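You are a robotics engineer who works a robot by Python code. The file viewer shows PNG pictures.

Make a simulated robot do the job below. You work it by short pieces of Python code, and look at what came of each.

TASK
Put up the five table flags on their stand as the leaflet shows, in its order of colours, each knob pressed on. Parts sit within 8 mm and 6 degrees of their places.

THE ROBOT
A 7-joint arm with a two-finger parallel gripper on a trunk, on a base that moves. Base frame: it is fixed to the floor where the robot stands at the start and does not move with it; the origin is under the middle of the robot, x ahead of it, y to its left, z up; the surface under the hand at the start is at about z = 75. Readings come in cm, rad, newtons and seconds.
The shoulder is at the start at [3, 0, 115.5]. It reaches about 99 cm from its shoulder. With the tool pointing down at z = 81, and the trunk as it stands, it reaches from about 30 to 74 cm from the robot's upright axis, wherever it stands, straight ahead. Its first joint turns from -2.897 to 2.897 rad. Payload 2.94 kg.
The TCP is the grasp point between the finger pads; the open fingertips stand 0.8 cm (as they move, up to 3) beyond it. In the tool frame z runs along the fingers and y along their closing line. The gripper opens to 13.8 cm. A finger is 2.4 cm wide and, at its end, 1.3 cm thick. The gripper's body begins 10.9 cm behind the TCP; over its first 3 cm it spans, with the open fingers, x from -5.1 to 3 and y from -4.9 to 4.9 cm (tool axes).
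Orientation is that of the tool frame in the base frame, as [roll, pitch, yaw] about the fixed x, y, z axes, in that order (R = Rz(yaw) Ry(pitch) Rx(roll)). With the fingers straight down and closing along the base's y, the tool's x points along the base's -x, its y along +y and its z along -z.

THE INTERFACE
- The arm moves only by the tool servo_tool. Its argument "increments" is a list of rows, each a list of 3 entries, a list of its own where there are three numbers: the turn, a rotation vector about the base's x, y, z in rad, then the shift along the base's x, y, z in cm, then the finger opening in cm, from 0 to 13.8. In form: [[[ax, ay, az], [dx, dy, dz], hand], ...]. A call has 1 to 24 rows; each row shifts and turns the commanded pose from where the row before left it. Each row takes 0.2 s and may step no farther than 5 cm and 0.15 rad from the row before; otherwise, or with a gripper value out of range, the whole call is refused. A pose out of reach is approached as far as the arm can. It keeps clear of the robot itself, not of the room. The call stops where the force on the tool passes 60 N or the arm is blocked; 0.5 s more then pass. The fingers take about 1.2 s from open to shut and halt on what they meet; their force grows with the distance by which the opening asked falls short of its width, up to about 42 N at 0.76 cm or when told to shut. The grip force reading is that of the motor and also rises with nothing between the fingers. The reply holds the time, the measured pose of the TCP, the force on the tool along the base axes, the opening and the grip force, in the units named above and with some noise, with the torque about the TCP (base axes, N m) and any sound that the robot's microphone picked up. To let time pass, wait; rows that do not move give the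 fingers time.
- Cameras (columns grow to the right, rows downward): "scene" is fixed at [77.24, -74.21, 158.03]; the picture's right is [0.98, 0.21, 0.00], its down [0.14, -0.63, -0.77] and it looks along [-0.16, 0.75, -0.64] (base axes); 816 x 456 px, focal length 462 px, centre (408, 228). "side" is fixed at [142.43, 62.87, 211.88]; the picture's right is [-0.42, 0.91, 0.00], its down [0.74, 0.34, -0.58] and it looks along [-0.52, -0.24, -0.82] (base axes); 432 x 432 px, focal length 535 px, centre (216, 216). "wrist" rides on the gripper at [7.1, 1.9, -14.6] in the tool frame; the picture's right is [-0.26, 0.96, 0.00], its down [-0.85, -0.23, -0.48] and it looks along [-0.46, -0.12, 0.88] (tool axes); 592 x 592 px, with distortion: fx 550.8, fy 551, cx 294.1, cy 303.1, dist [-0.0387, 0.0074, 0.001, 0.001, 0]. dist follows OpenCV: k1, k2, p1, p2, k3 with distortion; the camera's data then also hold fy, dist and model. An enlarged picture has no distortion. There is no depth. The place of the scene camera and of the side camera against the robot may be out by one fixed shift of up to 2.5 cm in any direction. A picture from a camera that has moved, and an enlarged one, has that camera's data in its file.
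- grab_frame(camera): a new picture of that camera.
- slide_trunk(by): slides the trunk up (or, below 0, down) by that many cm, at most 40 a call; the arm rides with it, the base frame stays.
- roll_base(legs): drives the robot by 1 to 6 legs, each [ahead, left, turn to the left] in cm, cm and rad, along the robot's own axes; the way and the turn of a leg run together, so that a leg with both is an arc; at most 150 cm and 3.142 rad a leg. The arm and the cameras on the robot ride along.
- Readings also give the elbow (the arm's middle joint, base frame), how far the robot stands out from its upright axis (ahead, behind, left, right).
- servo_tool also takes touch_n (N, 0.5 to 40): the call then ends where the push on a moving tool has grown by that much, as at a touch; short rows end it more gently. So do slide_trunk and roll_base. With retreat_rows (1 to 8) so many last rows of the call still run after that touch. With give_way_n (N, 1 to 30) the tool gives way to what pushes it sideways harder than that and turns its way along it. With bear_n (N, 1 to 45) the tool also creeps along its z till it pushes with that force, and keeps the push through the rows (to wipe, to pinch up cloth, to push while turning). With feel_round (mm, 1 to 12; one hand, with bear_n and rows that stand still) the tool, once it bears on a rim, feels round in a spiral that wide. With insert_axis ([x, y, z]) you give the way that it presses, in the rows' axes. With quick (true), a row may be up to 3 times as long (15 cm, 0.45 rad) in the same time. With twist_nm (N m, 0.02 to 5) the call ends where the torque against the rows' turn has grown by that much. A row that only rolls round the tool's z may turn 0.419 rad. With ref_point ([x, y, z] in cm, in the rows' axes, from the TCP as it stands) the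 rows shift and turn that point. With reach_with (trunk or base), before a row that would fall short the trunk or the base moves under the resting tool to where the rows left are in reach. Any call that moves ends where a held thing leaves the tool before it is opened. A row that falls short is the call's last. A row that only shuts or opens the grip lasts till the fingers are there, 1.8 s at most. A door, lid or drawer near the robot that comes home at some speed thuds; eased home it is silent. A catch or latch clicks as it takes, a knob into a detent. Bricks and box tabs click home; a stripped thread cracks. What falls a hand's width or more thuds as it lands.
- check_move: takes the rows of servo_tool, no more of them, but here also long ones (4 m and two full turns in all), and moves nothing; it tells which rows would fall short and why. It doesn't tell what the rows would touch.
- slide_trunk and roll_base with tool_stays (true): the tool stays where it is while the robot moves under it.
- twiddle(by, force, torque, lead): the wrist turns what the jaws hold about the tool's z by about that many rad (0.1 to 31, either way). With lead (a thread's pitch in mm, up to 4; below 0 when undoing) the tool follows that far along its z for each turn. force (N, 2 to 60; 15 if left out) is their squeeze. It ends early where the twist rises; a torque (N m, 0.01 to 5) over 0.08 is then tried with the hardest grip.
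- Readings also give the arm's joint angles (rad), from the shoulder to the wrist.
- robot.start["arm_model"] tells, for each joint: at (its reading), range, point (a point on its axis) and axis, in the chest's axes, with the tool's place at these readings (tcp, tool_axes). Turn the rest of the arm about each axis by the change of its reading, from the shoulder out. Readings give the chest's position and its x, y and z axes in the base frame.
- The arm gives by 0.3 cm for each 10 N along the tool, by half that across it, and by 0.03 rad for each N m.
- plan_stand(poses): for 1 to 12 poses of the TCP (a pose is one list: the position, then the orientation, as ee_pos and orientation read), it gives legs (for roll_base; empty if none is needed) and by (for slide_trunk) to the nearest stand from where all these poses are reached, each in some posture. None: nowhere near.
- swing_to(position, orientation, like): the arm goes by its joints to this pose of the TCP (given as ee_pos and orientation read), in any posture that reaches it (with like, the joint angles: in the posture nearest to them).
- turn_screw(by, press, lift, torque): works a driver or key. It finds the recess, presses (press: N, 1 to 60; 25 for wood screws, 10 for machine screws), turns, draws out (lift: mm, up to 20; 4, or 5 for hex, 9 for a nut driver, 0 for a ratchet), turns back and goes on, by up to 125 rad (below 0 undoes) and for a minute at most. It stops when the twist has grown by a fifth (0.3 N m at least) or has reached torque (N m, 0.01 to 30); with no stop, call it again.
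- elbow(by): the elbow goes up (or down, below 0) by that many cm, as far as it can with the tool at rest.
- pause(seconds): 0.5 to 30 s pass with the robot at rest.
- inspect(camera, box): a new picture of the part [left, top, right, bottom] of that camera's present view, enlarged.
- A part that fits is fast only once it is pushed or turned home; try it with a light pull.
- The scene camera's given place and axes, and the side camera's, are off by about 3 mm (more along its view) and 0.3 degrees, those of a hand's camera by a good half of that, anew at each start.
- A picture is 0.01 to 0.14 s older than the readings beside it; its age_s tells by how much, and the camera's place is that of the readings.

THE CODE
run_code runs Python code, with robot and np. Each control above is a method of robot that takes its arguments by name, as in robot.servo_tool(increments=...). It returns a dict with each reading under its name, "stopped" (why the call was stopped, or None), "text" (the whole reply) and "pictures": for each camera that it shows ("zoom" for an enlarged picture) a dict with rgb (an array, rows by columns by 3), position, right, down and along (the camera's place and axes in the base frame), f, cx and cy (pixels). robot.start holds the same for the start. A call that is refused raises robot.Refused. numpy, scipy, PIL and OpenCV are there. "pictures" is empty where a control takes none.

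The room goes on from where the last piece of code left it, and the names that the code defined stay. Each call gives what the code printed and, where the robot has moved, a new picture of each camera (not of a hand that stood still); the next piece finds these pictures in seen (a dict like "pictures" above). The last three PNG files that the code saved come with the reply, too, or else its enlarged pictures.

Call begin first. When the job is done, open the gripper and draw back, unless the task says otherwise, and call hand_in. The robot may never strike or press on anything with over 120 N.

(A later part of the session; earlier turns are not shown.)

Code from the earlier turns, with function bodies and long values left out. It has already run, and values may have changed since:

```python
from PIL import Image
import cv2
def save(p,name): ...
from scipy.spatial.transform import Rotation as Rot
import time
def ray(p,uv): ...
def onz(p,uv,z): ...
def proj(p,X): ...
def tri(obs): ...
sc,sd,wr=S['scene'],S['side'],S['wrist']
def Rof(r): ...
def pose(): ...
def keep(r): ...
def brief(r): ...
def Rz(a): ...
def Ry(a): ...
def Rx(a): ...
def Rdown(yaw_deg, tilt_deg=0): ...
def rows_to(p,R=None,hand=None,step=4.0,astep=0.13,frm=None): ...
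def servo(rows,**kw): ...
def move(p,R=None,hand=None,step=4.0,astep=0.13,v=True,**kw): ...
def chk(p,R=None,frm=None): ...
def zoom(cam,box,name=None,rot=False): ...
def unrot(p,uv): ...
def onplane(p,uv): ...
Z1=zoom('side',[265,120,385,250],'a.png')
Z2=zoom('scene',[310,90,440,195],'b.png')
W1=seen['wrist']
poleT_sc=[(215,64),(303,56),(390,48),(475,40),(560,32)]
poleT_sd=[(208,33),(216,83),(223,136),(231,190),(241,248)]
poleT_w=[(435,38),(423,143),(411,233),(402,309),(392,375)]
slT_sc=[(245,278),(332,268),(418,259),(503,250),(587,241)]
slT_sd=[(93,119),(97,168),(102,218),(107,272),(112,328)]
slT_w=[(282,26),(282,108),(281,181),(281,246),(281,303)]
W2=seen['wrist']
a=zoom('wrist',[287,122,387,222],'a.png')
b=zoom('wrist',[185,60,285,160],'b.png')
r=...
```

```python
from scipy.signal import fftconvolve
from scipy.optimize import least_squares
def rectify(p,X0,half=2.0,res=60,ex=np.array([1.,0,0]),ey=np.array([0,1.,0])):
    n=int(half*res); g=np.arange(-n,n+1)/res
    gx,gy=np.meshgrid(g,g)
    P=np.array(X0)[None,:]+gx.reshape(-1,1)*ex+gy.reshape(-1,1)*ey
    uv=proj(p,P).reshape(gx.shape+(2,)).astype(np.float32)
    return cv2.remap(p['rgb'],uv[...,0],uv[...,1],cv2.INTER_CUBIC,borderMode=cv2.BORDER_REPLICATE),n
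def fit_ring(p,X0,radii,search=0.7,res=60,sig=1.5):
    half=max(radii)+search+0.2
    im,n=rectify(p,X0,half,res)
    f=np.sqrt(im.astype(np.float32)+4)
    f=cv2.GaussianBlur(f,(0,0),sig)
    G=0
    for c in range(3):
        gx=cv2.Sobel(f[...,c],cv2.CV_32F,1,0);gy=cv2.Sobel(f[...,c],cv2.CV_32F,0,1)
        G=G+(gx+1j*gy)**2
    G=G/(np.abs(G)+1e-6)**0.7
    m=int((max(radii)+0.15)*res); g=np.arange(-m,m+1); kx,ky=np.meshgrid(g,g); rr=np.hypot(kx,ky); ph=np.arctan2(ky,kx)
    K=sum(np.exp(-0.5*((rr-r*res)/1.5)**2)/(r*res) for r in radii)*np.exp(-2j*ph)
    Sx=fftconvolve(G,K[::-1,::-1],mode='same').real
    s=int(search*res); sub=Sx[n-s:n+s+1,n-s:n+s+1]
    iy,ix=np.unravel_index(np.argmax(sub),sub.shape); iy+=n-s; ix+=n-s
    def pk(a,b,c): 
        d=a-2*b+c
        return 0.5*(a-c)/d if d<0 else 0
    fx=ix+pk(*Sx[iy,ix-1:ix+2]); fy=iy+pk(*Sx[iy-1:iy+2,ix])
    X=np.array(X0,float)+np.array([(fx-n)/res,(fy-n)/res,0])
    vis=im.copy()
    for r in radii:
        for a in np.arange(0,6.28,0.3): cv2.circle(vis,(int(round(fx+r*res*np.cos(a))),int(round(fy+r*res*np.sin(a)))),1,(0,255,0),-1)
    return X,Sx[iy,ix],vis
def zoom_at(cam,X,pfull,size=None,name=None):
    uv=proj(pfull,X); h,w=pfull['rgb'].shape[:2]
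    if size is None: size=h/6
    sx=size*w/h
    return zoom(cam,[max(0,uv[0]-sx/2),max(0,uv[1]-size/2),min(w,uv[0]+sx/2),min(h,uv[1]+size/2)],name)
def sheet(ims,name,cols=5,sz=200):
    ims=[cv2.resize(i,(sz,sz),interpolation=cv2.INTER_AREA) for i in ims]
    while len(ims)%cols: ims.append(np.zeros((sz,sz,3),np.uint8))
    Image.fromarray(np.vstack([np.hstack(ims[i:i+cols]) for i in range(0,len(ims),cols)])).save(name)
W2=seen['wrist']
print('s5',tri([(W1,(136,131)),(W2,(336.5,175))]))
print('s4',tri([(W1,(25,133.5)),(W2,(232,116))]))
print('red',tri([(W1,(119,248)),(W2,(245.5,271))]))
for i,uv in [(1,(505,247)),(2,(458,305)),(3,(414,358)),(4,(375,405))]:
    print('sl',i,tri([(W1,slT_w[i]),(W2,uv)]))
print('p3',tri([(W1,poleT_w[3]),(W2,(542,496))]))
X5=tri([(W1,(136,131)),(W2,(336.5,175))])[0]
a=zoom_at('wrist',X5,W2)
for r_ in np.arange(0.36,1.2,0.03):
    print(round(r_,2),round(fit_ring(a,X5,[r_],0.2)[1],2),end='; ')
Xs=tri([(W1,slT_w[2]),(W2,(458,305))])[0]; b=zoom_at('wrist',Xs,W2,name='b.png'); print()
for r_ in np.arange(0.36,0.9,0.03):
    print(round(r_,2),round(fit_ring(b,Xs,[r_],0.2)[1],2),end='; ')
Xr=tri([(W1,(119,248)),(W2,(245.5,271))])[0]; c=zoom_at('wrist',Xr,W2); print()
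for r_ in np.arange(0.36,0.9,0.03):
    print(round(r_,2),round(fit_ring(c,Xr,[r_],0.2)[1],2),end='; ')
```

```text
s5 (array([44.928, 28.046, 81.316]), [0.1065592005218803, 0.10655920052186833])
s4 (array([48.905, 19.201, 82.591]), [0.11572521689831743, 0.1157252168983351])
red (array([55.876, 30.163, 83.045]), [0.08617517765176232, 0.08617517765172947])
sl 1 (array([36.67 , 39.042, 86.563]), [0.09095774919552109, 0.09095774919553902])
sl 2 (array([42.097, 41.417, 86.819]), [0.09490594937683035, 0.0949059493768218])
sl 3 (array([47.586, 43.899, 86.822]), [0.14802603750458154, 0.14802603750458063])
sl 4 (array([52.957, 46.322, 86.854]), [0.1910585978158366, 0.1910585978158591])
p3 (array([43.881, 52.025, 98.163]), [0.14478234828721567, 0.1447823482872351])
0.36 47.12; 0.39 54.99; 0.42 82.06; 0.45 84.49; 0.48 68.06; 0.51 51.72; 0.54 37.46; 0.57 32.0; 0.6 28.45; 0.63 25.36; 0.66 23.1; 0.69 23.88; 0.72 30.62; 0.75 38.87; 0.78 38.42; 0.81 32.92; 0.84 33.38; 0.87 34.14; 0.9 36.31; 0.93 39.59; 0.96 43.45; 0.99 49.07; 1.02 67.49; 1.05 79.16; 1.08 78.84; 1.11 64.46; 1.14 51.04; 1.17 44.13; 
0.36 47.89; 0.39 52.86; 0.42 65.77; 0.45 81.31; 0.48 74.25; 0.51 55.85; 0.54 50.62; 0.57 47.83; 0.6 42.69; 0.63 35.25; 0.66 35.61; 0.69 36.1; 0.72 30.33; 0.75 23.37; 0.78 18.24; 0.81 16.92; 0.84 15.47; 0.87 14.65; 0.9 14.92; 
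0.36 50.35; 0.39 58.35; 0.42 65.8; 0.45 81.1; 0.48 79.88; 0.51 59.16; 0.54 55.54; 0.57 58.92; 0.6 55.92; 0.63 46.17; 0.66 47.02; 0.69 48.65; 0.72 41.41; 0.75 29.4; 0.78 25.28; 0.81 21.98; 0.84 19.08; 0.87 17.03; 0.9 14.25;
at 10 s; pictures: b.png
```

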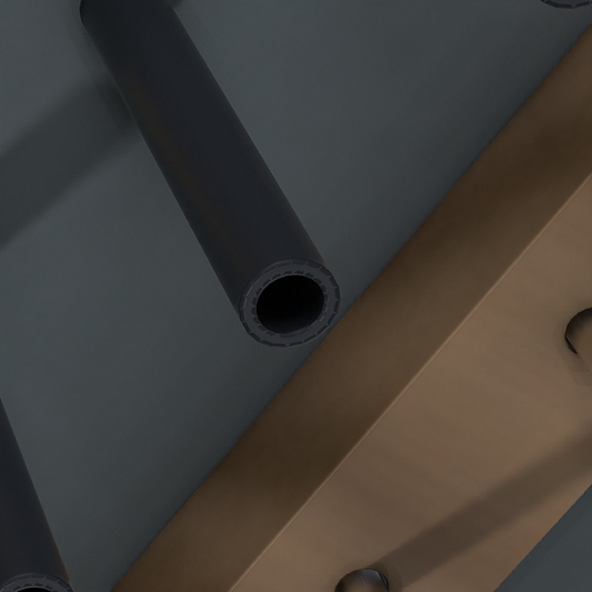

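```python
FE={'s1':[60.8,-7.4,81.3],'s2':[56.85,1.45,82.6],'s3':[52.9,10.3,84.0],'s4':[48.9,19.2,82.6],'s5':[44.93,28.05,81.3],
 'l0':[31.25,36.6,86.8],'l1':[36.67,39.04,86.8],'l2':[42.1,41.42,86.8],'l3':[47.55,43.9,86.8],'l4':[52.96,46.32,86.8],'red':[55.88,30.16,83.05]}
for n,uv in [('green',(483,143)),('orange',(422,421)),('purple',(313,471))]:
    FE[n]=list(onz(wr,uv,83.05))
FE['blue']=list(onz(sc,(458,232),83.05)+(np.array(FE['orange'])-onz(sc,(459.5,284.5),83.05)))
FE={k:np.array(v,float) for k,v in FE.items()}
print(FE)
def radii(n): return [0.435,1.07] if n[0]=='s' else [0.46,0.69]
occ=np.zeros((592,592),np.uint8)
cv2.fillPoly(occ,[np.array([(0,340),(30,305),(68,295),(102,358),(55,440),(0,525)]),np.array([(512,180),(560,170),(592,195),(592,330),(518,255)]),np.array([(100,592),(480,528),(592,528),(592,592)])],1)
occ=cv2.dilate(occ,np.ones((35,35),np.uint8))
OBS=[]; VIEWS=[]
def capture(names=None,search=0.7,ims=None,fe=None):
    fe=FE if fe is None else fe
    keep(robot.pause(seconds=0.6))
    p=robot.grab_frame(camera='wrist')['pictures']['wrist']; P,R=pose()
    VIEWS.append((p,P,R)); vi=len(VIEWS)-1
    for n in (names or fe):
        uv=proj(p,fe[n])
        if (fe[n]-p['position'])@p['along']<5 or not(25<uv[0]<567 and 25<uv[1]<567) or occ[int(uv[1]),int(uv[0])]: continue
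        z=zoom_at('wrist',fe[n],p)
        X,s,vis=fit_ring(z,fe[n],radii(n),search)
        o=np.array(z['position']);d=X-o
        c=np.array([d@z['right'],d@z['down'],d@z['along']])
        OBS.append(dict(v=vi,n=n,xy=c[:2]/c[2],s=s,X=X,cam={k:np.array(z[k]) for k in('position','right','down','along')},P=P,R=R))
        if ims is not None:
            cv2.putText(vis,f'{vi}{n} {s:.0f}',(2,14),0,0.55,(255,255,255),1); ims.append(vis)
ims=[]
t0=time.time()
capture(ims=ims)
move([36,33,110],Rdown(40,0)); capture(ims=ims)
move([45,36,110],Rdown(-30,0)); capture(ims=ims)
move([50,20,106],Rdown(-50,0)); capture(ims=ims)
sheet(ims,'a.png',8,150); print(time.time()-t0)
```

```text
{'s1': array([60.8, -7.4, 81.3]), 's2': array([56.85,  1.45, 82.6 ]), 's3': array([52.9, 10.3, 84. ]), 's4': array([48.9, 19.2, 82.6]), 's5': array([44.93, 28.05, 81.3 ]), 'l0': array([31.25, 36.6 , 86.8 ]), 'l1': array([36.67, 39.04, 86.8 ]), 'l2': array([42.1 , 41.42, 86.8 ]), 'l3': array([47.55, 43.9 , 86.8 ]), 'l4': array([52.96, 46.32, 86.8 ]), 'red': array([55.88, 30.16, 83.05]), 'green': array([47.388,  4.066, 83.05 ]), 'orange': array([72.696, -4.532, 83.05 ]), 'purple': array([ 76.345, -16.431,  83.05 ]), 'blue': array([70.046, 13.162, 83.05 ])}
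t 12.3 pos [ 35.99  32.92 110.25] ori [ 3.141  0.001 -2.449] F [0.2, -0.4, -0.4] M [0.02, 0.02, 0.01] open 13.83 ff 0.1 stop None
t 15.2 pos [ 45.02  36.45 109.7 ] ori [-3.136 -0.001  2.614] F [0.4, -0.3, -0.9] M [-0.03, -0.01, 0.0] open 13.83 ff 0.1 stop None
t 17.3 pos [ 50.02  19.73 106.04] ori [ 3.137 -0.006  2.268] F [-0.2, 0.6, 0.7] M [0.03, -0.04, -0.01] open 13.83 ff 0.0 stop None
31.580806732177734
at 18 s; pictures: scene, wrist, side, a.png
```

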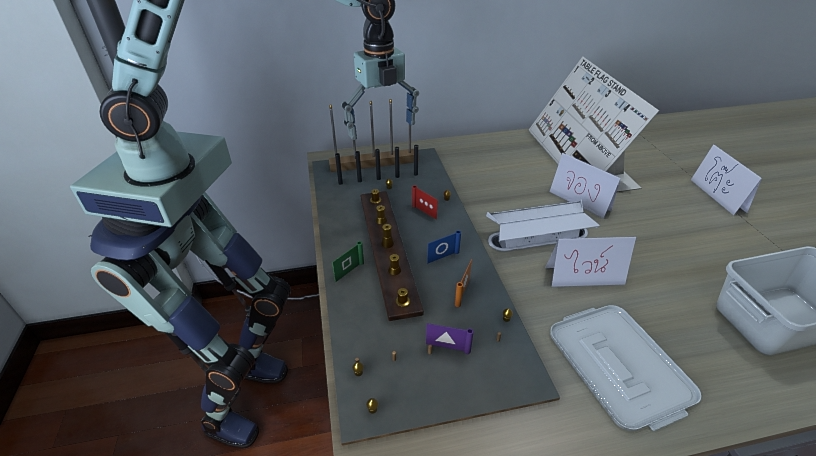

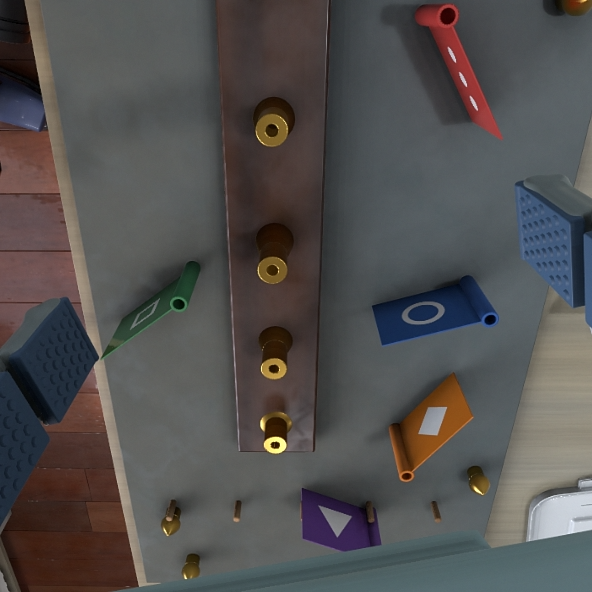

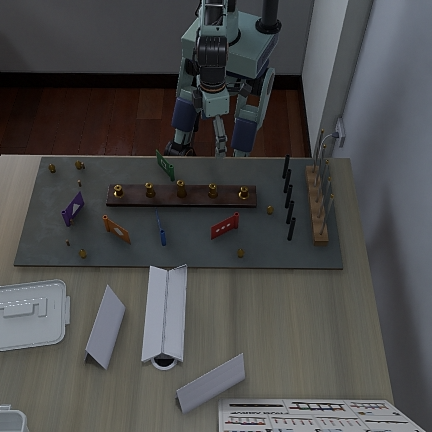

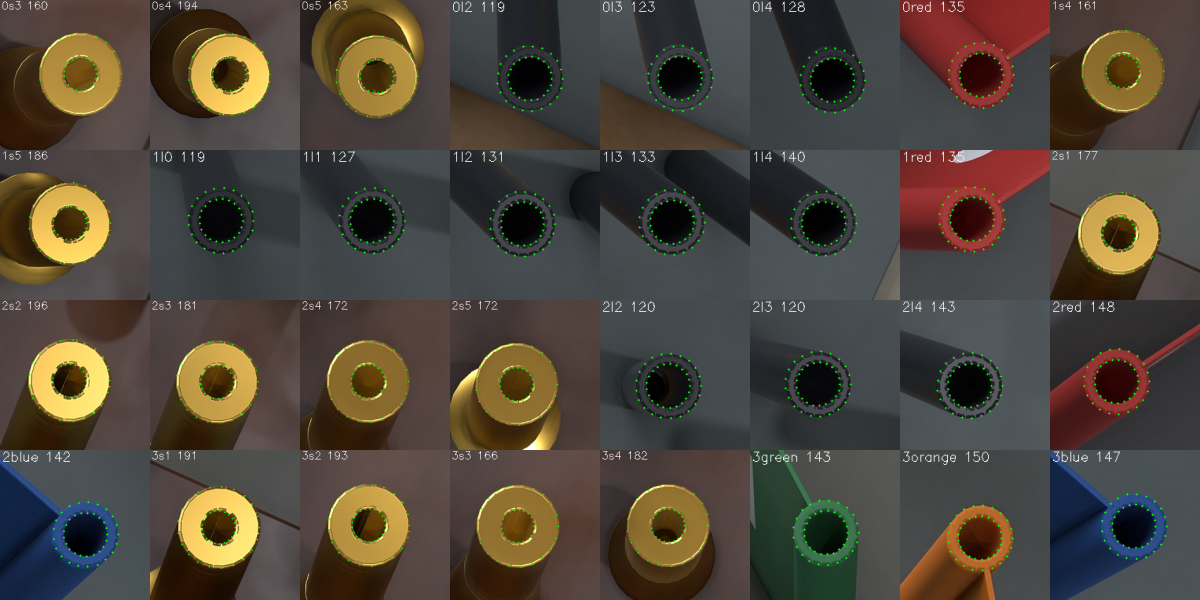

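```python
ims=[]
move([62,-2,106],Rdown(-50,0)); capture(ims=ims)
move([62,-12,104],Rdown(20,0)); capture(ims=ims)
move([58,-5,104],Rdown(110,0)); capture(ims=ims)
move([47,8,100],Rdown(40,0)); capture(ims=ims)
move([48,22,110],Rdown(130,0)); capture(ims=ims)
sheet(ims,'a.png',8,150)
```

```text
t 19.7 pos [ 61.92  -1.93 105.89] ori [ 3.138 -0.007  2.268] F [-0.1, 0.0, 0.1] M [-0.02, 0.01, -0.01] open 13.83 ff 0.0 stop None
t 22.8 pos [ 62.15 -11.93 103.94] ori [-3.14   0.005 -2.788] F [-1.1, -0.3, -0.2] M [-0.04, -0.03, 0.01] open 13.83 ff 0.1 stop None
t 26.3 pos [ 57.86  -5.04 104.05] ori [ 3.141 -0.007 -1.219] F [-0.3, -0.5, -0.2] M [0.01, 0.0, 0.01] open 13.83 ff 0.1 stop None
t 29.5 pos [ 46.92   8.04 100.15] ori [-3.139  0.003 -2.442] F [-0.2, -0.1, -0.5] M [0.02, 0.02, 0.01] open 13.83 ff 0.0 stop None
t 33.1 pos [ 48.19  21.83 110.  ] ori [ 3.14  -0.001 -0.874] F [0.5, 0.8, 0.2] M [0.03, 0.02, -0.02] open 13.83 ff 0.2 stop None
at 34 s; pictures: scene, wrist, side, a.png
```

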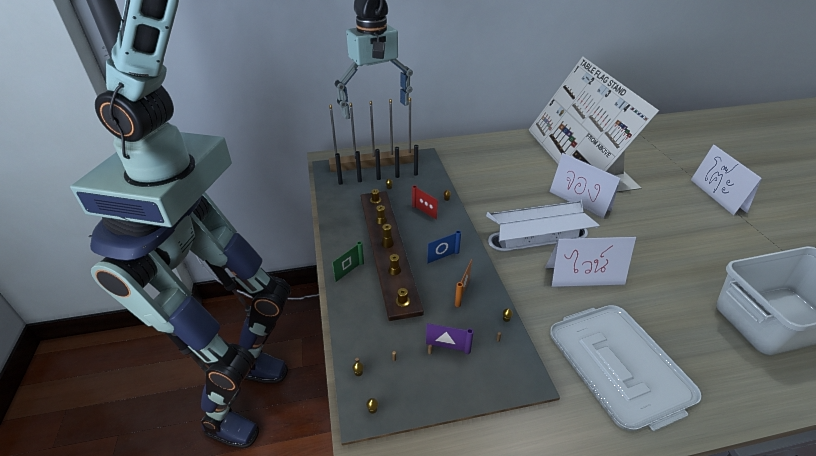

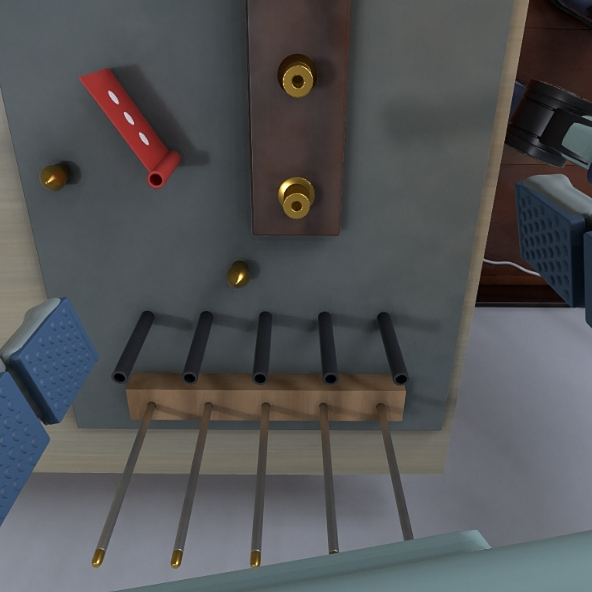

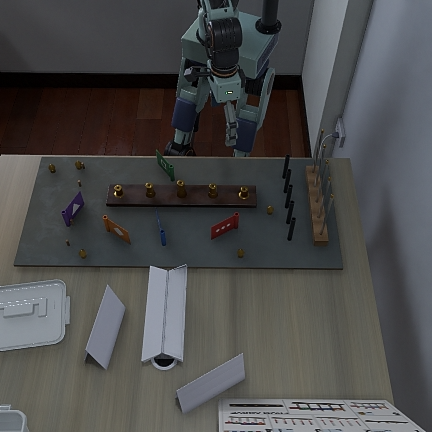

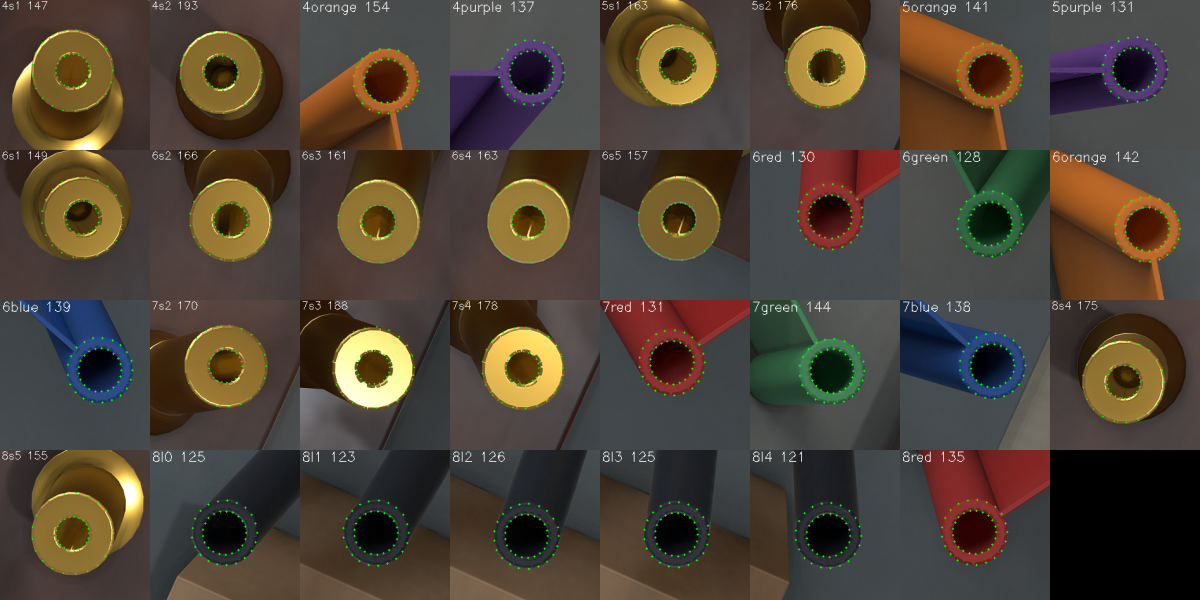

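```python
def camR(c):
    M=np.stack([c['right'],c['down'],c['along']],1); u,s,vt=np.linalg.svd(M); return u@vt
def ba(OBS,FE,verbose=True):
    names=sorted({o['n'] for o in OBS})
    x0=np.concatenate([np.zeros(7)]+[FE[n] for n in names])
    pre=[(camR(o['cam']),o['cam']['position'],names.index(o['n']),o['xy']) for o in OBS]
    def res(x,prior=True):
        dR=Rot.from_rotvec(x[3:6]).as_matrix(); out=[]
        for Rc,pc,k,xy in pre:
            c=(Rc@dR).T@(x[7+3*k:10+3*k]-(pc+Rc@x[:3]))
            out+=list((c[:2]/c[2]*(1+x[6])-xy)*c[2])
        if prior: out+=list(x[:3]/0.2*0.02)+list(x[3:6]/0.004*0.02)+[x[6]/0.003*0.02]
        return np.array(out)
    s=least_squares(res,x0,loss='soft_l1',f_scale=0.05)
    rr=res(s.x,False).reshape(-1,2)
    if verbose:
        print('cal',s.x[:3],np.degrees(s.x[3:6]),s.x[6],'rms',np.sqrt((rr**2).mean()))
        for v in sorted({o['v'] for o in OBS}):
            m=[i for i,o in enumerate(OBS) if o['v']==v]; print(v,rr[m].mean(0),rr[m].std(0))
    return s.x[:7],{n:s.x[7+3*k:10+3*k] for k,n in enumerate(names)}
CAL,F2=ba(OBS,FE)
for k,v in F2.items(): print(k,v)
for p,P,R in VIEWS:
    print(R.T@(p['position']-P), Rot.from_matrix(R.T@camR(p)).as_rotvec())
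```

```text
cal [0.13  0.107 0.521] [ 0.086  0.016 -0.012] -0.016007455871513705 rms 0.044024702472313736
0 [ 0.054 -0.044] [0.027 0.019]
1 [0.084 0.035] [0.049 0.018]
2 [-0.049  0.027] [0.031 0.025]
3 [0.004 0.001] [0.015 0.011]
4 [-0.008 -0.006] [0.011 0.016]
5 [-0.024  0.005] [0.008 0.027]
6 [-0.024  0.002] [0.014 0.018]
7 [0.046 0.001] [0.014 0.017]
8 [-0.026 -0.04 ] [0.027 0.032]
blue [70.562 13.204 82.921]
green [47.529  4.136 82.939]
l0 [31.124 36.632 86.997]
l1 [36.552 39.091 86.955]
l2 [42.03  41.662 86.791]
l3 [47.5   44.132 86.794]
l4 [52.977 46.613 86.773]
orange [73.107 -4.366 82.983]
purple [ 76.623 -16.431  83.098]
red [55.854 30.276 82.944]
s1 [60.872 -7.53  81.161]
s2 [56.873  1.392 82.523]
s3 [52.877 10.318 83.903]
s4 [48.827 19.249 82.548]
s5 [44.77  28.235 81.153]
[  7.086   1.851 -14.639] [-0.35  -0.456  1.794]
[  7.074   1.954 -14.561] [-0.347 -0.453  1.793]
[  7.126   1.875 -14.6  ] [-0.35  -0.453  1.792]
[  7.01    1.982 -14.62 ] [-0.346 -0.452  1.794]
[  7.147   2.006 -14.683] [-0.347 -0.454  1.794]
[  7.047   1.915 -14.574] [-0.346 -0.451  1.794]
[  7.145   1.905 -14.676] [-0.348 -0.455  1.793]
[  7.083   1.79  -14.696] [-0.347 -0.453  1.792]
[  6.925   1.94  -14.721] [-0.349 -0.452  1.794]
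at 34 s; pictures: none, as the robot has not moved
```

```python
tc=np.mean([R.T@(p['position']-P) for p,P,R in VIEWS],0); Rtc=Rot.from_matrix([R.T@camR(p) for p,P,R in VIEWS]).mean().as_matrix()
print(tc,Rtc)
def alt(OBS):
    O=[]
    for o in OBS:
        o=dict(o); Rc=o['R']@Rtc; o['cam']=dict(position=o['P']+o['R']@tc,right=Rc[:,0],down=Rc[:,1],along=Rc[:,2]); O.append(o)
    return O
C3,F3=ba(alt(OBS),FE)
for k,v in F3.items(): print(k,v)
def ba_free(OBS,FE,sp=0.1,sr=0.002):
    names=sorted({o['n'] for o in OBS}); vs=sorted({o['v'] for o in OBS}); nf=3*len(names)
    x0=np.concatenate([np.zeros(9)]+[FE[n] for n in names]+[np.zeros(6*len(vs))])
    pre=[(camR(o['cam']),o['cam']['position'],names.index(o['n']),o['xy'],vs.index(o['v'])) for o in OBS]
    def res(x,prior=True):
        dR=Rot.from_rotvec(x[3:6]).as_matrix(); out=[]
        V=x[9+nf:].reshape(-1,6); VR=Rot.from_rotvec(V[:,3:]).as_matrix()
        for Rc,pc,k,xy,v in pre:
            c=(VR[v]@Rc@dR).T@(x[9+3*k:12+3*k]-(pc+Rc@x[:3]+V[v,:3]))
            q=c[:2]/c[2]
            out+=list((q*(1+x[6]+x[7]*(q@q))-xy)*c[2]/0.008)
        if prior: out+=list(x[:3]/0.2)+list(x[3:6]/0.004)+[x[6]/0.01,x[7]/0.01,x[8]]+list((V/np.array([sp]*3+[sr]*3)).ravel())
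        return np.array(out)
    s=least_squares(res,x0)
    rr=res(s.x,False)*0.008
    print('cal',s.x[:3],np.degrees(s.x[3:6]),s.x[6:8],'rms',np.sqrt((rr**2).mean()),'cost',s.cost)
    V=s.x[9+nf:].reshape(-1,6); print(np.c_[V[:,:3],V[:,3:]*1000])
    return s.x[:7],{n:s.x[9+3*k:12+3*k] for k,n in enumerate(names)}
C4,F4=ba_free(OBS,F2)
for k,v in F4.items(): print(k,v)
C5,F5=ba_free(alt(OBS),F2)
for k,v in F5.items(): print(k,v)
```

```text
[  7.071   1.913 -14.641] [[-0.262 -0.849 -0.459]
 [ 0.965 -0.231 -0.124]
 [-0.001 -0.476  0.88 ]]
cal [ 0.032 -0.213 -0.049] [-0.346  0.099  0.137] 0.00048056204401282515 rms 0.04288738088253762
0 [-0.031  0.017] [0.039 0.028]
1 [ 0.073 -0.008] [0.031 0.036]
2 [-0.019  0.032] [0.021 0.023]
3 [ 0.019 -0.034] [0.017 0.019]
4 [-0.009 -0.025] [0.011 0.027]
5 [-0.017 -0.091] [0.012 0.047]
6 [-0.028  0.005] [0.036 0.017]
7 [-0.031  0.033] [0.022 0.018]
8 [ 0.043 -0.008] [0.015 0.017]
blue [70.469 13.117 82.965]
green [47.472  4.142 82.919]
l0 [31.208 36.702 86.737]
l1 [36.681 39.153 86.722]
l2 [42.104 41.693 86.612]
l3 [47.591 44.129 86.644]
l4 [53.077 46.574 86.661]
orange [73.017 -4.45  83.139]
purple [ 76.512 -16.433  83.354]
red [55.876 30.228 82.953]
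s1 [60.841 -7.578 81.221]
s2 [56.838  1.346 82.506]
s3 [52.816 10.304 83.889]
s4 [48.824 19.25  82.542]
s5 [44.836 28.216 81.156]
cal [ 0.106 -0.018 -0.007] [-0.028  0.036 -0.003] [-0.    -0.001] rms 0.0028680751418474837 cost 12.287124422668319
[[-0.052  0.031 -0.089 -0.596  0.878 -1.4  ]
 [-0.01   0.034 -0.015  0.942 -0.031  0.103]
 [ 0.017 -0.067  0.033 -0.806  0.982  0.236]
 [-0.048  0.056  0.062 -0.618 -0.655  0.741]
 [ 0.032 -0.038 -0.034  0.37   0.395  0.9  ]
 [-0.023 -0.013  0.064 -0.841 -0.768 -0.785]
 [ 0.028  0.012  0.007  0.422  0.483  0.112]
 [ 0.019  0.035 -0.018  1.464  0.442 -0.144]
 [ 0.035 -0.05  -0.01  -0.401 -1.292  0.328]]
blue [70.519 13.212 82.879]
green [47.524  4.162 82.86 ]
l0 [31.106 36.727 86.607]
l1 [36.576 39.188 86.605]
l2 [42.042 41.649 86.612]
l3 [47.513 44.108 86.618]
l4 [52.991 46.579 86.603]
orange [73.136 -4.387 82.875]
purple [ 76.706 -16.507  82.882]
red [55.848 30.245 82.897]
s1 [60.894 -7.548 81.048]
s2 [56.871  1.397 82.456]
s3 [52.848 10.33  83.863]
s4 [48.825 19.269 82.477]
s5 [44.806 28.202 81.089]
cal [ 0.1   -0.017 -0.006] [-0.03   0.027  0.026] [-0.001 -0.001] rms 0.0029014813507134444 cost 13.46405323829601
[[ 0.001  0.037 -0.081  1.159 -0.087 -2.675]
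 [-0.006  0.059 -0.086  0.288  0.525  0.606]
 [-0.02  -0.069 -0.01  -0.802 -0.062  1.879]
 [ 0.021  0.044  0.021  0.261  0.079  0.072]
 [ 0.019  0.033  0.022  0.678  0.226 -0.087]
 [-0.059 -0.02   0.001 -0.736  0.583 -1.397]
 [ 0.042 -0.034  0.07   0.834 -0.495  0.279]
 [ 0.067 -0.041  0.031  0.221  0.425  0.771]
 [-0.065 -0.009  0.031 -0.163  0.311  0.511]]
blue [70.517 13.184 82.888]
green [47.51   4.151 82.873]
l0 [31.112 36.721 86.615]
l1 [36.583 39.18  86.61 ]
l2 [42.052 41.641 86.614]
l3 [47.526 44.099 86.617]
l4 [53.006 46.567 86.6  ]
orange [73.122 -4.416 82.901]
purple [ 76.694 -16.543  82.9  ]
red [55.853 30.226 82.894]
s1 [60.877 -7.572 81.066]
s2 [56.858  1.376 82.471]
s3 [52.839 10.313 83.876]
s4 [48.821 19.253 82.483]
s5 [44.806 28.188 81.089]
at 34 s; pictures: none, as the robot has not moved
```

```python
FE={k:(F4[k]+F5[k])/2 for k in F4}
CALW=(C4+C5)/2
tcam=tc+Rtc@CALW[:3]; Rcam=Rtc@Rot.from_rotvec(CALW[3:6]).as_matrix()
FIX={}
def setcam(p,pos,Rc):
    q=dict(p); q['position']=np.array(pos); q['right'],q['down'],q['along']=Rc[:,0],Rc[:,1],Rc[:,2]; return q
def fixp(cam,p):
    return setcam(p,*FIX[cam]) if cam in FIX else p
def pnp(obs,pos0,R0_,sp=2.0,sr=0.006,so=0.01,verbose=False):
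    # obs: list of (X, xy)
    Xs=np.array([o[0] for o in obs]); xy=np.array([o[1] for o in obs])
    def res(x):
        Rc=Rot.from_rotvec(x[3:]).as_matrix()@R0_
        c=(Xs-(pos0+x[:3]))@Rc
        return np.concatenate([((c[:,:2]/c[:,2:]-xy)*c[:,2:]/so).ravel(),x[:3]/sp,x[3:]/sr])
    s=least_squares(res,np.zeros(6),loss='soft_l1',f_scale=2.0)
    rr=res(s.x)[:-6].reshape(-1,2)*so
    if verbose: print('pnp',s.x[:3],s.x[3:]*1000,'res',np.linalg.norm(rr,axis=1))
    return pos0+s.x[:3],Rot.from_rotvec(s.x[3:]).as_matrix()@R0_
def nxy(p,X):
    d=np.array(X)-p['position']; c=np.array([d@p['right'],d@p['down'],d@p['along']]); return c[:2]/c[2]
def pxy(p,uv): return np.array([(uv[0]-p['cx'])/p['f'],(uv[1]-p['cy'])/p['f']])
ims=[]
for cam,Z,pts,full in [('scene',Z2,slT_sc,sc),('side',Z1,slT_sd,sd)]:
    obs=[(FE['l%d'%i],pxy(Z,pts[i])) for i in range(5)]
    obs+=[(FE['s1'],pxy(full,(402,292) if cam=='scene' else (118,189)))]
    FIX[cam]=pnp(obs,np.array(full['position']),camR(full),so=0.1,verbose=True)
    obs=[]
    for n in FE:
        z=fixp(cam,zoom_at(cam,FE[n],fixp(cam,full)))
        X,s,vis=fit_ring(z,FE[n],radii(n),0.5,sig=2)
        cv2.putText(vis,f'{cam}{n} {s:.0f}',(2,14),0,0.55,(255,255,255),1); ims.append(vis)
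        obs.append((FE[n],nxy(z,X)))
    FIX[cam]=pnp(obs,np.array(full['position']),camR(full),verbose=True)
sheet(ims,'a.png',8,150)
```

```text
pnp [-0.218 -0.928 -0.001] [-2.132 -0.249  2.083] res [0.042 0.029 0.008 0.013 0.018 0.016]
pnp [-0.524 -1.033 -0.197] [-0.938  0.095 -0.762] res [0.004 0.017 0.012 0.008 0.009 0.008 0.01  0.014 0.026 0.005 0.016 0.019 0.016 0.014 0.026]
pnp [-0.617  0.183 -0.682] [-3.258  2.365 -1.356] res [0.085 0.041 0.067 0.022 0.055 0.043]
pnp [-0.568 -0.46  -0.362] [4.66  2.491 1.694] res [0.008 0.022 0.011 0.006 0.004 0.011 0.011 0.012 0.009 0.006 0.004 0.01  0.015 0.022 0.022]
at 34 s; pictures: a.png
```

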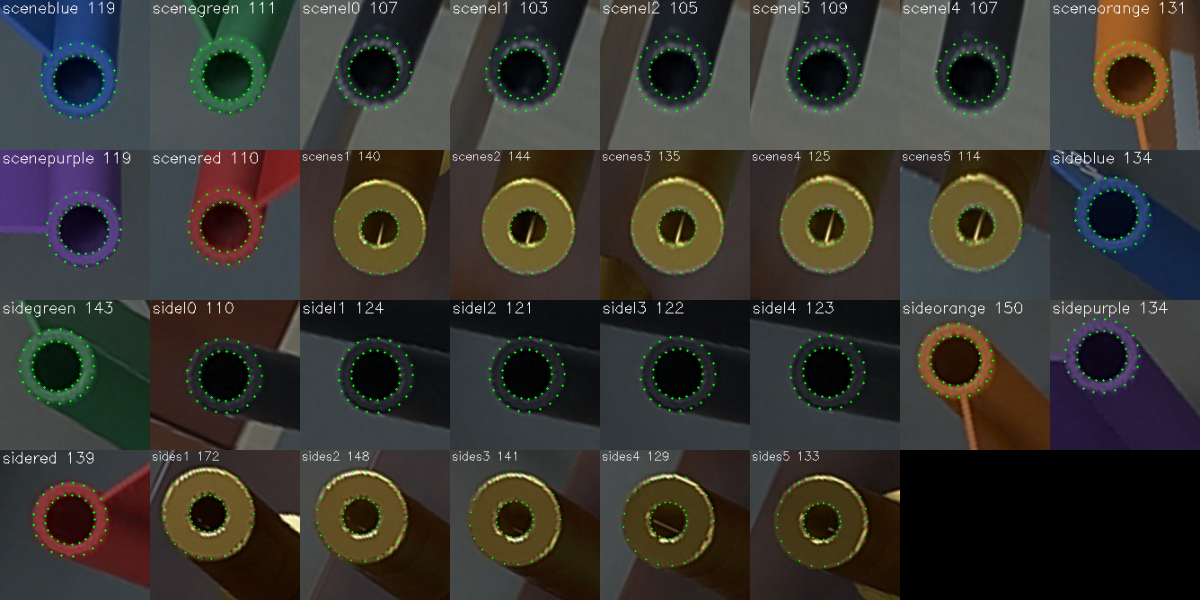

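```python
FULL={'scene':fixp('scene',sc),'side':fixp('side',sd)}
U=FE['s5']-FE['s1'];U[2]=0;U/=np.linalg.norm(U);V=np.array([U[1],-U[0],0]); EZ=np.array([0,0,1.])
YAW0=np.degrees(np.arctan2(V[1],V[0])); print('yaw0',YAW0)
def tv(X): d=np.array(X)-FE['s3']; return np.array([d@V,d@U,X[2]])
def zoom_seg(cam,pts,pfull=None,margin=12,name=None):
    pf=FULL[cam] if pfull is None else pfull
    uv=np.atleast_2d(proj(pf,np.array(pts))); h,w=pf['rgb'].shape[:2]
    c=(uv.min(0)+uv.max(0))/2; s=uv.max(0)-uv.min(0)+2*margin
    sy=max(s[1],s[0]*h/w,h/6); sx=sy*w/h
    z=zoom(cam,[max(0,c[0]-sx/2),max(0,c[1]-sy/2),min(w,c[0]+sx/2),min(h,c[1]+sy/2)],name)
    if cam in FIX: return fixp(cam,z)
    return setcam(z,pf['position'],camR(pf))
def strip(p,A,B,half=1.5,res=50):
    A=np.array(A,float);B=np.array(B,float); L=np.linalg.norm(B-A); a=(B-A)/L
    n=np.cross(a,(A+B)/2-p['position']); n/=np.linalg.norm(n)
    s=np.arange(0,L,1/res); g=np.arange(-int(half*res),int(half*res)+1)/res
    gx,gs=np.meshgrid(g,s)
    P=A[None]+gs.reshape(-1,1)*a+gx.reshape(-1,1)*n
    uv=proj(p,P).reshape(gx.shape+(2,)).astype(np.float32)
    return cv2.remap(p['rgb'],uv[...,0],uv[...,1],cv2.INTER_CUBIC,borderMode=cv2.BORDER_CONSTANT),a,n,s,g
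def fit_axis(p,A,B,r,search=0.6,res=50,slope=None):
    im,a,n,s,g=strip(p,A,B,r+search+0.25,res)
    f=cv2.GaussianBlur(np.sqrt(im.astype(np.float32)+4),(0,0),sigmaX=1.2,sigmaY=3)
    gx=np.sqrt(sum(cv2.Sobel(f[...,c],cv2.CV_32F,1,0)**2 for c in range(3)))
    gy=np.sqrt(sum(cv2.Sobel(f[...,c],cv2.CV_32F,0,1)**2 for c in range(3)))
    E=np.sqrt(np.maximum(gx-gy,0)+0.05)
    from scipy.ndimage import map_coordinates
    rows=np.arange(0,len(s),3); t=rows/(len(s)-1); c0=(len(g)-1)/2
    def score(o0,o1,rr=r):
        c=c0+(o0+(o1-o0)*t)*res
        e1=map_coordinates(E,[rows,c-rr*res],order=1,mode='nearest');e2=map_coordinates(E,[rows,c+rr*res],order=1,mode='nearest')
        return np.mean(e1+e2+2*np.sqrt(e1*e2))/4
    gs=np.arange(-search,search+1e-6,0.03); ms=2*search if slope is None else slope
    best=max((score(x,y),x,y) for x in gs for y in gs if abs(x-y)<=ms+1e-6)
    from scipy.optimize import minimize
    if slope==0:
        m=minimize(lambda x:-score(x[0],x[0],x[1]),[best[1],r],method='Nelder-Mead',options=dict(xatol=1e-3,fatol=1e-5,initial_simplex=np.array([best[1],r])+np.r_[np.zeros((1,2)),np.eye(2)*0.02])); o0=o1=m.x[0]; rr=m.x[1]
    else:
        m=minimize(lambda x:-score(*x),[best[1],best[2],r],method='Nelder-Mead',options=dict(xatol=1e-3,fatol=1e-5,initial_simplex=np.array([best[1],best[2],r])+np.r_[np.zeros((1,3)),np.eye(3)*0.02])); o0,o1,rr=m.x
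    vis=im.copy()
    for k in range(0,len(s),12):
        c=c0+(o0+(o1-o0)*k/(len(s)-1))*res
        for sg in(-1,1): cv2.circle(vis,(int(round(c+sg*rr*res)),k),1,(0,255,0),-1)
    A2=np.array(A)+o0*n;B2=np.array(B)+o1*n
    N=np.cross(A2-p['position'],B2-p['position']);N/=np.linalg.norm(N)
    return dict(N=N,d=N@A2,r=rr,s=-m.fun,vis=vis,o=(o0,o1))
def axis_at(fits,z):
    A=np.array([f['N'][:2] for f in fits]); b=np.array([f['d']-f['N'][2]*z for f in fits])
    x=np.linalg.lstsq(A,b,rcond=None)[0]; return np.array([x[0],x[1],z])
def hsheet(ims,name,h=600):
    ims=[cv2.resize(i,(max(1,int(i.shape[1]*h/i.shape[0])),h),interpolation=cv2.INTER_AREA) for i in ims]
    Image.fromarray(np.hstack([np.pad(i,((0,0),(2,2),(0,0))) for i in ims])).save(name)
Z1f,Z2f=fixp('side',Z1),fixp('scene',Z2)
POLE=[];ims=[]
for i in range(5):
    T,e=tri([(Z2f,poleT_sc[i]),(Z1f,poleT_sd[i])])
    A=T-[0,0,2];B=T-[0,0,13]
    fs=[fit_axis(zoom_seg(c,[A,B]),A,B,0.4,0.4) for c in('scene','side')]
    ims+=[f['vis'] for f in fs]
    print(i,T,np.array(e),axis_at(fs,96),axis_at(fs,85),[round(f['r'],3) for f in fs],tv(axis_at(fs,96)))
    POLE.append(axis_at(fs,94))
hsheet(ims,'a.png')
print('wall',tv(onz(FULL['scene'],(300,283),0)),tv(onz(FULL['scene'],(30,343),0)),'table',tv(onz(FULL['scene'],(307,152),76)),tv(onz(FULL['scene'],(333,450),76)))
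print('rack top',tri([(Z2f,(560,271)),(Z1f,(203,379))]),'sleeve foot',tri([(Z2f,(586,367)),(Z1f,(99,396))]))
for i in (0,4):
    for z in (93,108): print(i,z,chk([*POLE[i][:2],z],Rdown(YAW0)))
```

```text
yaw0 24.214203468631016
0 [27.482 44.844 98.099] [0.031 0.031] [27.383 44.95  96.   ] [27.406 44.953 85.   ] [np.float64(0.39), np.float64(0.4)] [-9.018 42.025 96.   ]
1 [32.916 47.343 98.089] [0.012 0.012] [32.86  47.406 96.   ] [32.882 47.409 85.   ] [np.float64(0.391), np.float64(0.39)] [-3.016 42.019 96.   ]
2 [38.426 49.765 98.094] [0.039 0.039] [38.345 49.858 96.   ] [38.345 49.858 85.   ] [np.float64(0.39), np.float64(0.397)] [ 2.993 42.005 96.   ]
3 [43.844 52.188 98.131] [0.023 0.023] [43.813 52.346 96.   ] [43.814 52.343 85.   ] [np.float64(0.39), np.float64(0.381)] [ 9.001 42.031 96.   ]
4 [49.304 54.768 98.114] [0.001 0.001] [49.29  54.787 96.   ] [49.29  54.787 85.   ] [np.float64(0.39), np.float64(0.4)] [14.996 42.01  96.   ]
wall [-31.552  67.776   0.   ] [-140.948   56.884    0.   ] table [-18.365  54.497  76.   ] [-18.462 -48.852  76.   ]
rack top (array([49.301, 54.872, 78.923]), [0.037290318869149436, 0.03729031886914332]) sleeve foot (array([52.995, 46.726, 75.997]), [0.03428500454102175, 0.034285004540984834])
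0 93 every row is in reach
0 108 every row is in reach
4 93 would fall short: row 7 (row 7: the arm is stretched; short by 0.6 cm and 0.035 rad; no clear posture reaches the last pose from here; it does with the base 10.0 cm ahead and 0.0 to the left; it does with the tool turned by [0.244, -0.087, 0.0] rad about the base axes; with reach_with the robot looks for a place from which the rows are in reach)
4 108 would fall short: row 7 (row 7: the arm is stretched; short by 4.0 cm and 0.227 rad; no clear posture reaches the last pose from here; it does with the base 7.1 cm ahead and 7.1 to the left; it does with the tool turned by [0.489, -0.192, 0.0] rad about the base axes; with reach_with the robot looks for a place from which the rows are in reach)
at 34 s; pictures: scene, wrist, side, a.png
```

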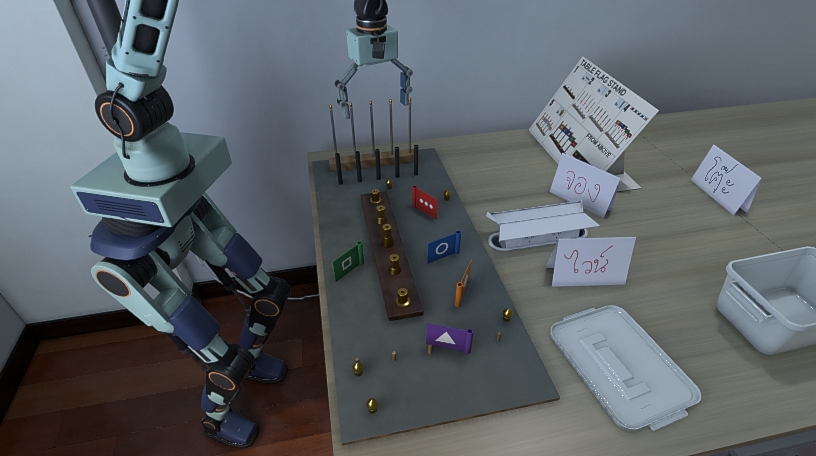

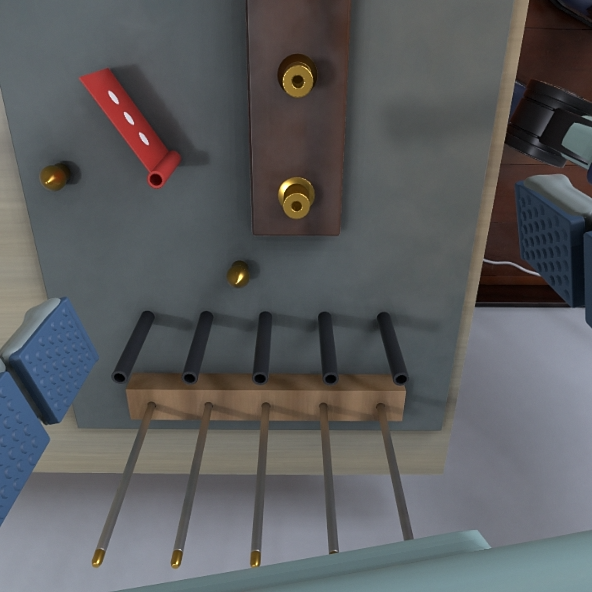

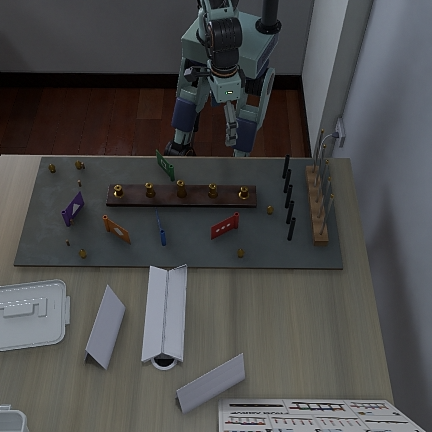

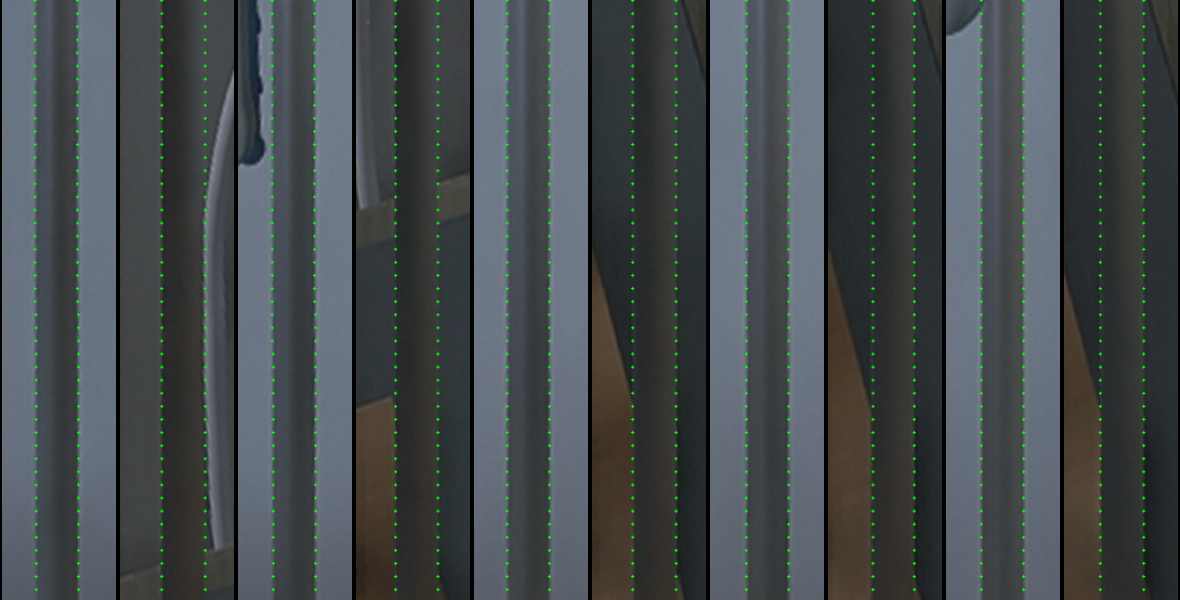

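```python
move([47,15,110],Rdown(YAW0))
r=keep(robot.slide_trunk(by=6)); brief(r)
d=8*U+1.0*V
r=keep(robot.roll_base(legs=[[float(d[0]),float(d[1]),0.0]])); print(r['text'])
```

```text
t 37.1 pos [ 46.71  14.94 109.98] ori [ 3.134  0.    -2.717] F [-1.5, -0.6, 1.2] M [0.0, 0.02, 0.02] open 13.83 ff 0.1 stop None
t 38.4 pos [ 46.74  14.98 116.  ] ori [ 3.135 -0.002 -2.712] F [0.0, 0.0, 0.0] M [0.0, 0.0, -0.01] open 13.83 ff 0.1 stop None
t: 39.9
ee_pos: [44.44, 22.63, 116.01]
orientation: [3.138, -0.001, -2.716]
force: [0.1, 0.4, 0.8]
moment: [0.01, 0.02, 0.02]
opening: 13.83
finger_force: 0.0
joint angles: [-0.035, 0.295, 0.353, 1.731, -0.105, 1.136, -0.009]
elbow: [14.03, 9.08, 155.06]
trunk travel left (down, up): [-43.4, 2.0]
robot x, y, heading: [-2.14, 7.87, 0.001]
stands out: [52.2, 28.3, 28.3, 28.3]
chest position: [-2.32, 7.61, 121.47]
chest axes: [[1.0, -0.0014, -0.0002], [0.0014, 1.0, 0.0001], [0.0002, -0.0001, 1.0]]
at 40 s; pictures: scene, wrist, side
```

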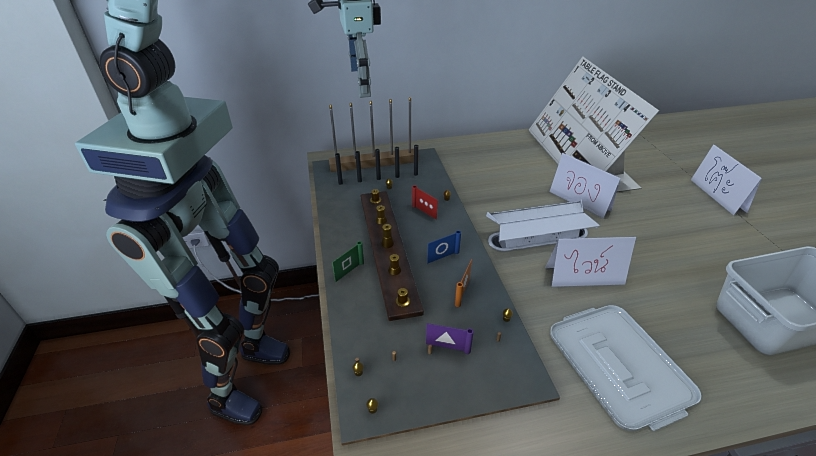

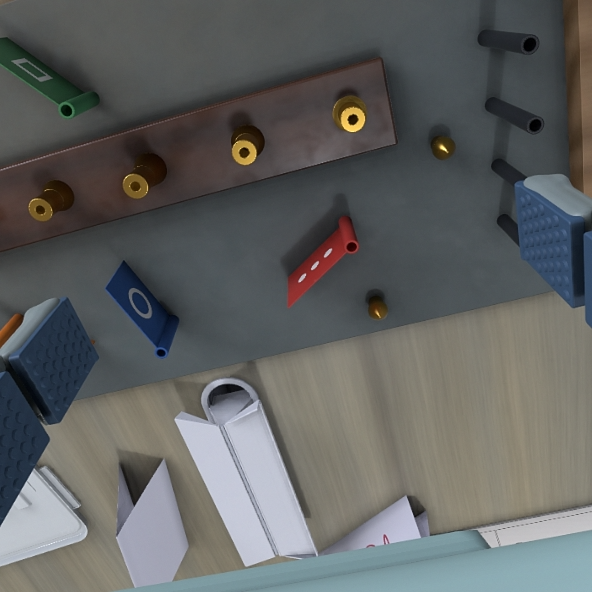

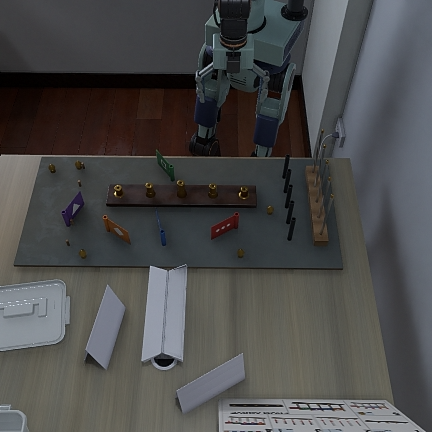

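```python
ACTIVE=set(FE)
def wristpic():
    p=robot.grab_frame(camera='wrist')['pictures']['wrist']
    P,R=pose()
    Rc=camR(p); pos=p['position']+Rc@CALW[:3]; Rc=Rc@Rot.from_rotvec(CALW[3:6]).as_matrix()
    pos2=P+R@tcam; Rc2=R@Rcam
    return setcam(p,(pos+pos2)/2,Rot.from_matrix([Rc,Rc2]).mean().as_matrix())
def zoomw(X,pf,size=None,name=None):
    z=zoom_at('wrist',X,pf,size,name); return setcam(z,pf['position'],camR(pf))
def locate(names=None,verbose=True,ims=None,useocc=True,search=0.5,smin=100):
    p=wristpic(); obs=[];used=[]
    for n in (names or sorted(ACTIVE)):
        uv=proj(p,FE[n])
        if (FE[n]-p['position'])@p['along']<5 or not(25<uv[0]<567 and 25<uv[1]<567) or (useocc and occ[int(uv[1]),int(uv[0])]): continue
        z=zoomw(FE[n],p); X,s,vis=fit_ring(z,FE[n],radii(n),search)
        if ims is not None: ims.append(vis)
        if s>smin: obs.append((FE[n],nxy(z,X)));used.append(n)
    pos,Rc=pnp(obs,p['position'],camR(p),0.1,0.0015,0.005,verbose)
    R=Rc@Rcam.T; P=pos-R@tcam; Pm,Rm=pose()
    if verbose: print(used,'true-meas',P-Pm,Rot.from_matrix(R@Rm.T).as_rotvec()*1000,'P',P)
    return P,R,setcam(p,pos,Rc)
move([47,15,104],Rdown(YAW0)); keep(robot.pause(seconds=0.6))
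Z3=[0.,0.,0.]
locate()
for d in ([0,0,0],[0.05,0,0],[0.05,0,0],[0,0.1,0]):
    r=servo([[Z3,[float(x) for x in d],13.8]]+[[Z3,Z3,13.8]]*2); brief(r); P,R,_=locate(verbose=False); print(d,P,Rot.from_matrix(R@Rdown(YAW0).T).as_rotvec()*1000)
r=servo([[Z3,Z3,0.8]]*3); brief(r)
```

```text
t 41.1 pos [ 46.94  15.11 104.13] ori [ 3.136 -0.001 -2.716] F [-0.5, 0.6, -0.2] M [0.0, 0.0, 0.01] open 13.83 ff 0.0 stop None
pnp [-0.046 -0.006  0.026] [-0.753  0.272  0.103] res [0.002 0.007 0.    0.003 0.001 0.006 0.004]
['blue', 'green', 'red', 's2', 's3', 's4', 's5'] true-meas [-0.063 -0.034 -0.065] [ 0.743  1.396 -0.393] P [ 46.897  15.076 104.075]
t 42.3 pos [ 46.96  15.12 104.14] ori [ 3.138 -0.001 -2.716] F [-0.1, -0.6, -0.3] M [-0.02, 0.05, 0.03] open 13.83 ff 0.1 stop None
[0, 0, 0] [ 46.895  15.071 104.078] [4.103 3.992 2.397]
t 43.0 pos [ 46.91  15.14 104.1 ] ori [ 3.138 -0.001 -2.716] F [-0.4, 0.2, -0.6] M [0.03, -0.01, 0.01] open 13.83 ff 0.0 stop None
[0.05, 0, 0] [ 46.989  15.097 104.072] [4.004 3.96  2.463]
t 43.7 pos [ 46.91  15.14 104.1 ] ori [ 3.138 -0.001 -2.716] F [-0.1, 0.5, 0.2] M [-0.01, -0.03, -0.01] open 13.83 ff 0.0 stop None
[0.05, 0, 0] [ 46.992  15.104 104.079] [3.68  3.843 2.368]
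t 44.4 pos [ 47.03  15.3  104.17] ori [ 3.138 -0.001 -2.716] F [0.6, 0.5, 0.2] M [-0.02, -0.01, 0.0] open 13.83 ff 0.1 stop None
[0, 0.1, 0] [ 47.064  15.225 104.071] [3.698 4.133 2.667]
t 46.2 pos [ 47.04  15.3  104.17] ori [ 3.138 -0.001 -2.716] F [0.6, -0.9, 0.0] M [0.02, -0.02, 0.0] open 0.81 ff 0.1 stop None
at 46 s; pictures: scene, wrist, side, 225_zoom.png, 226_zoom.png, 227_zoom.png
```

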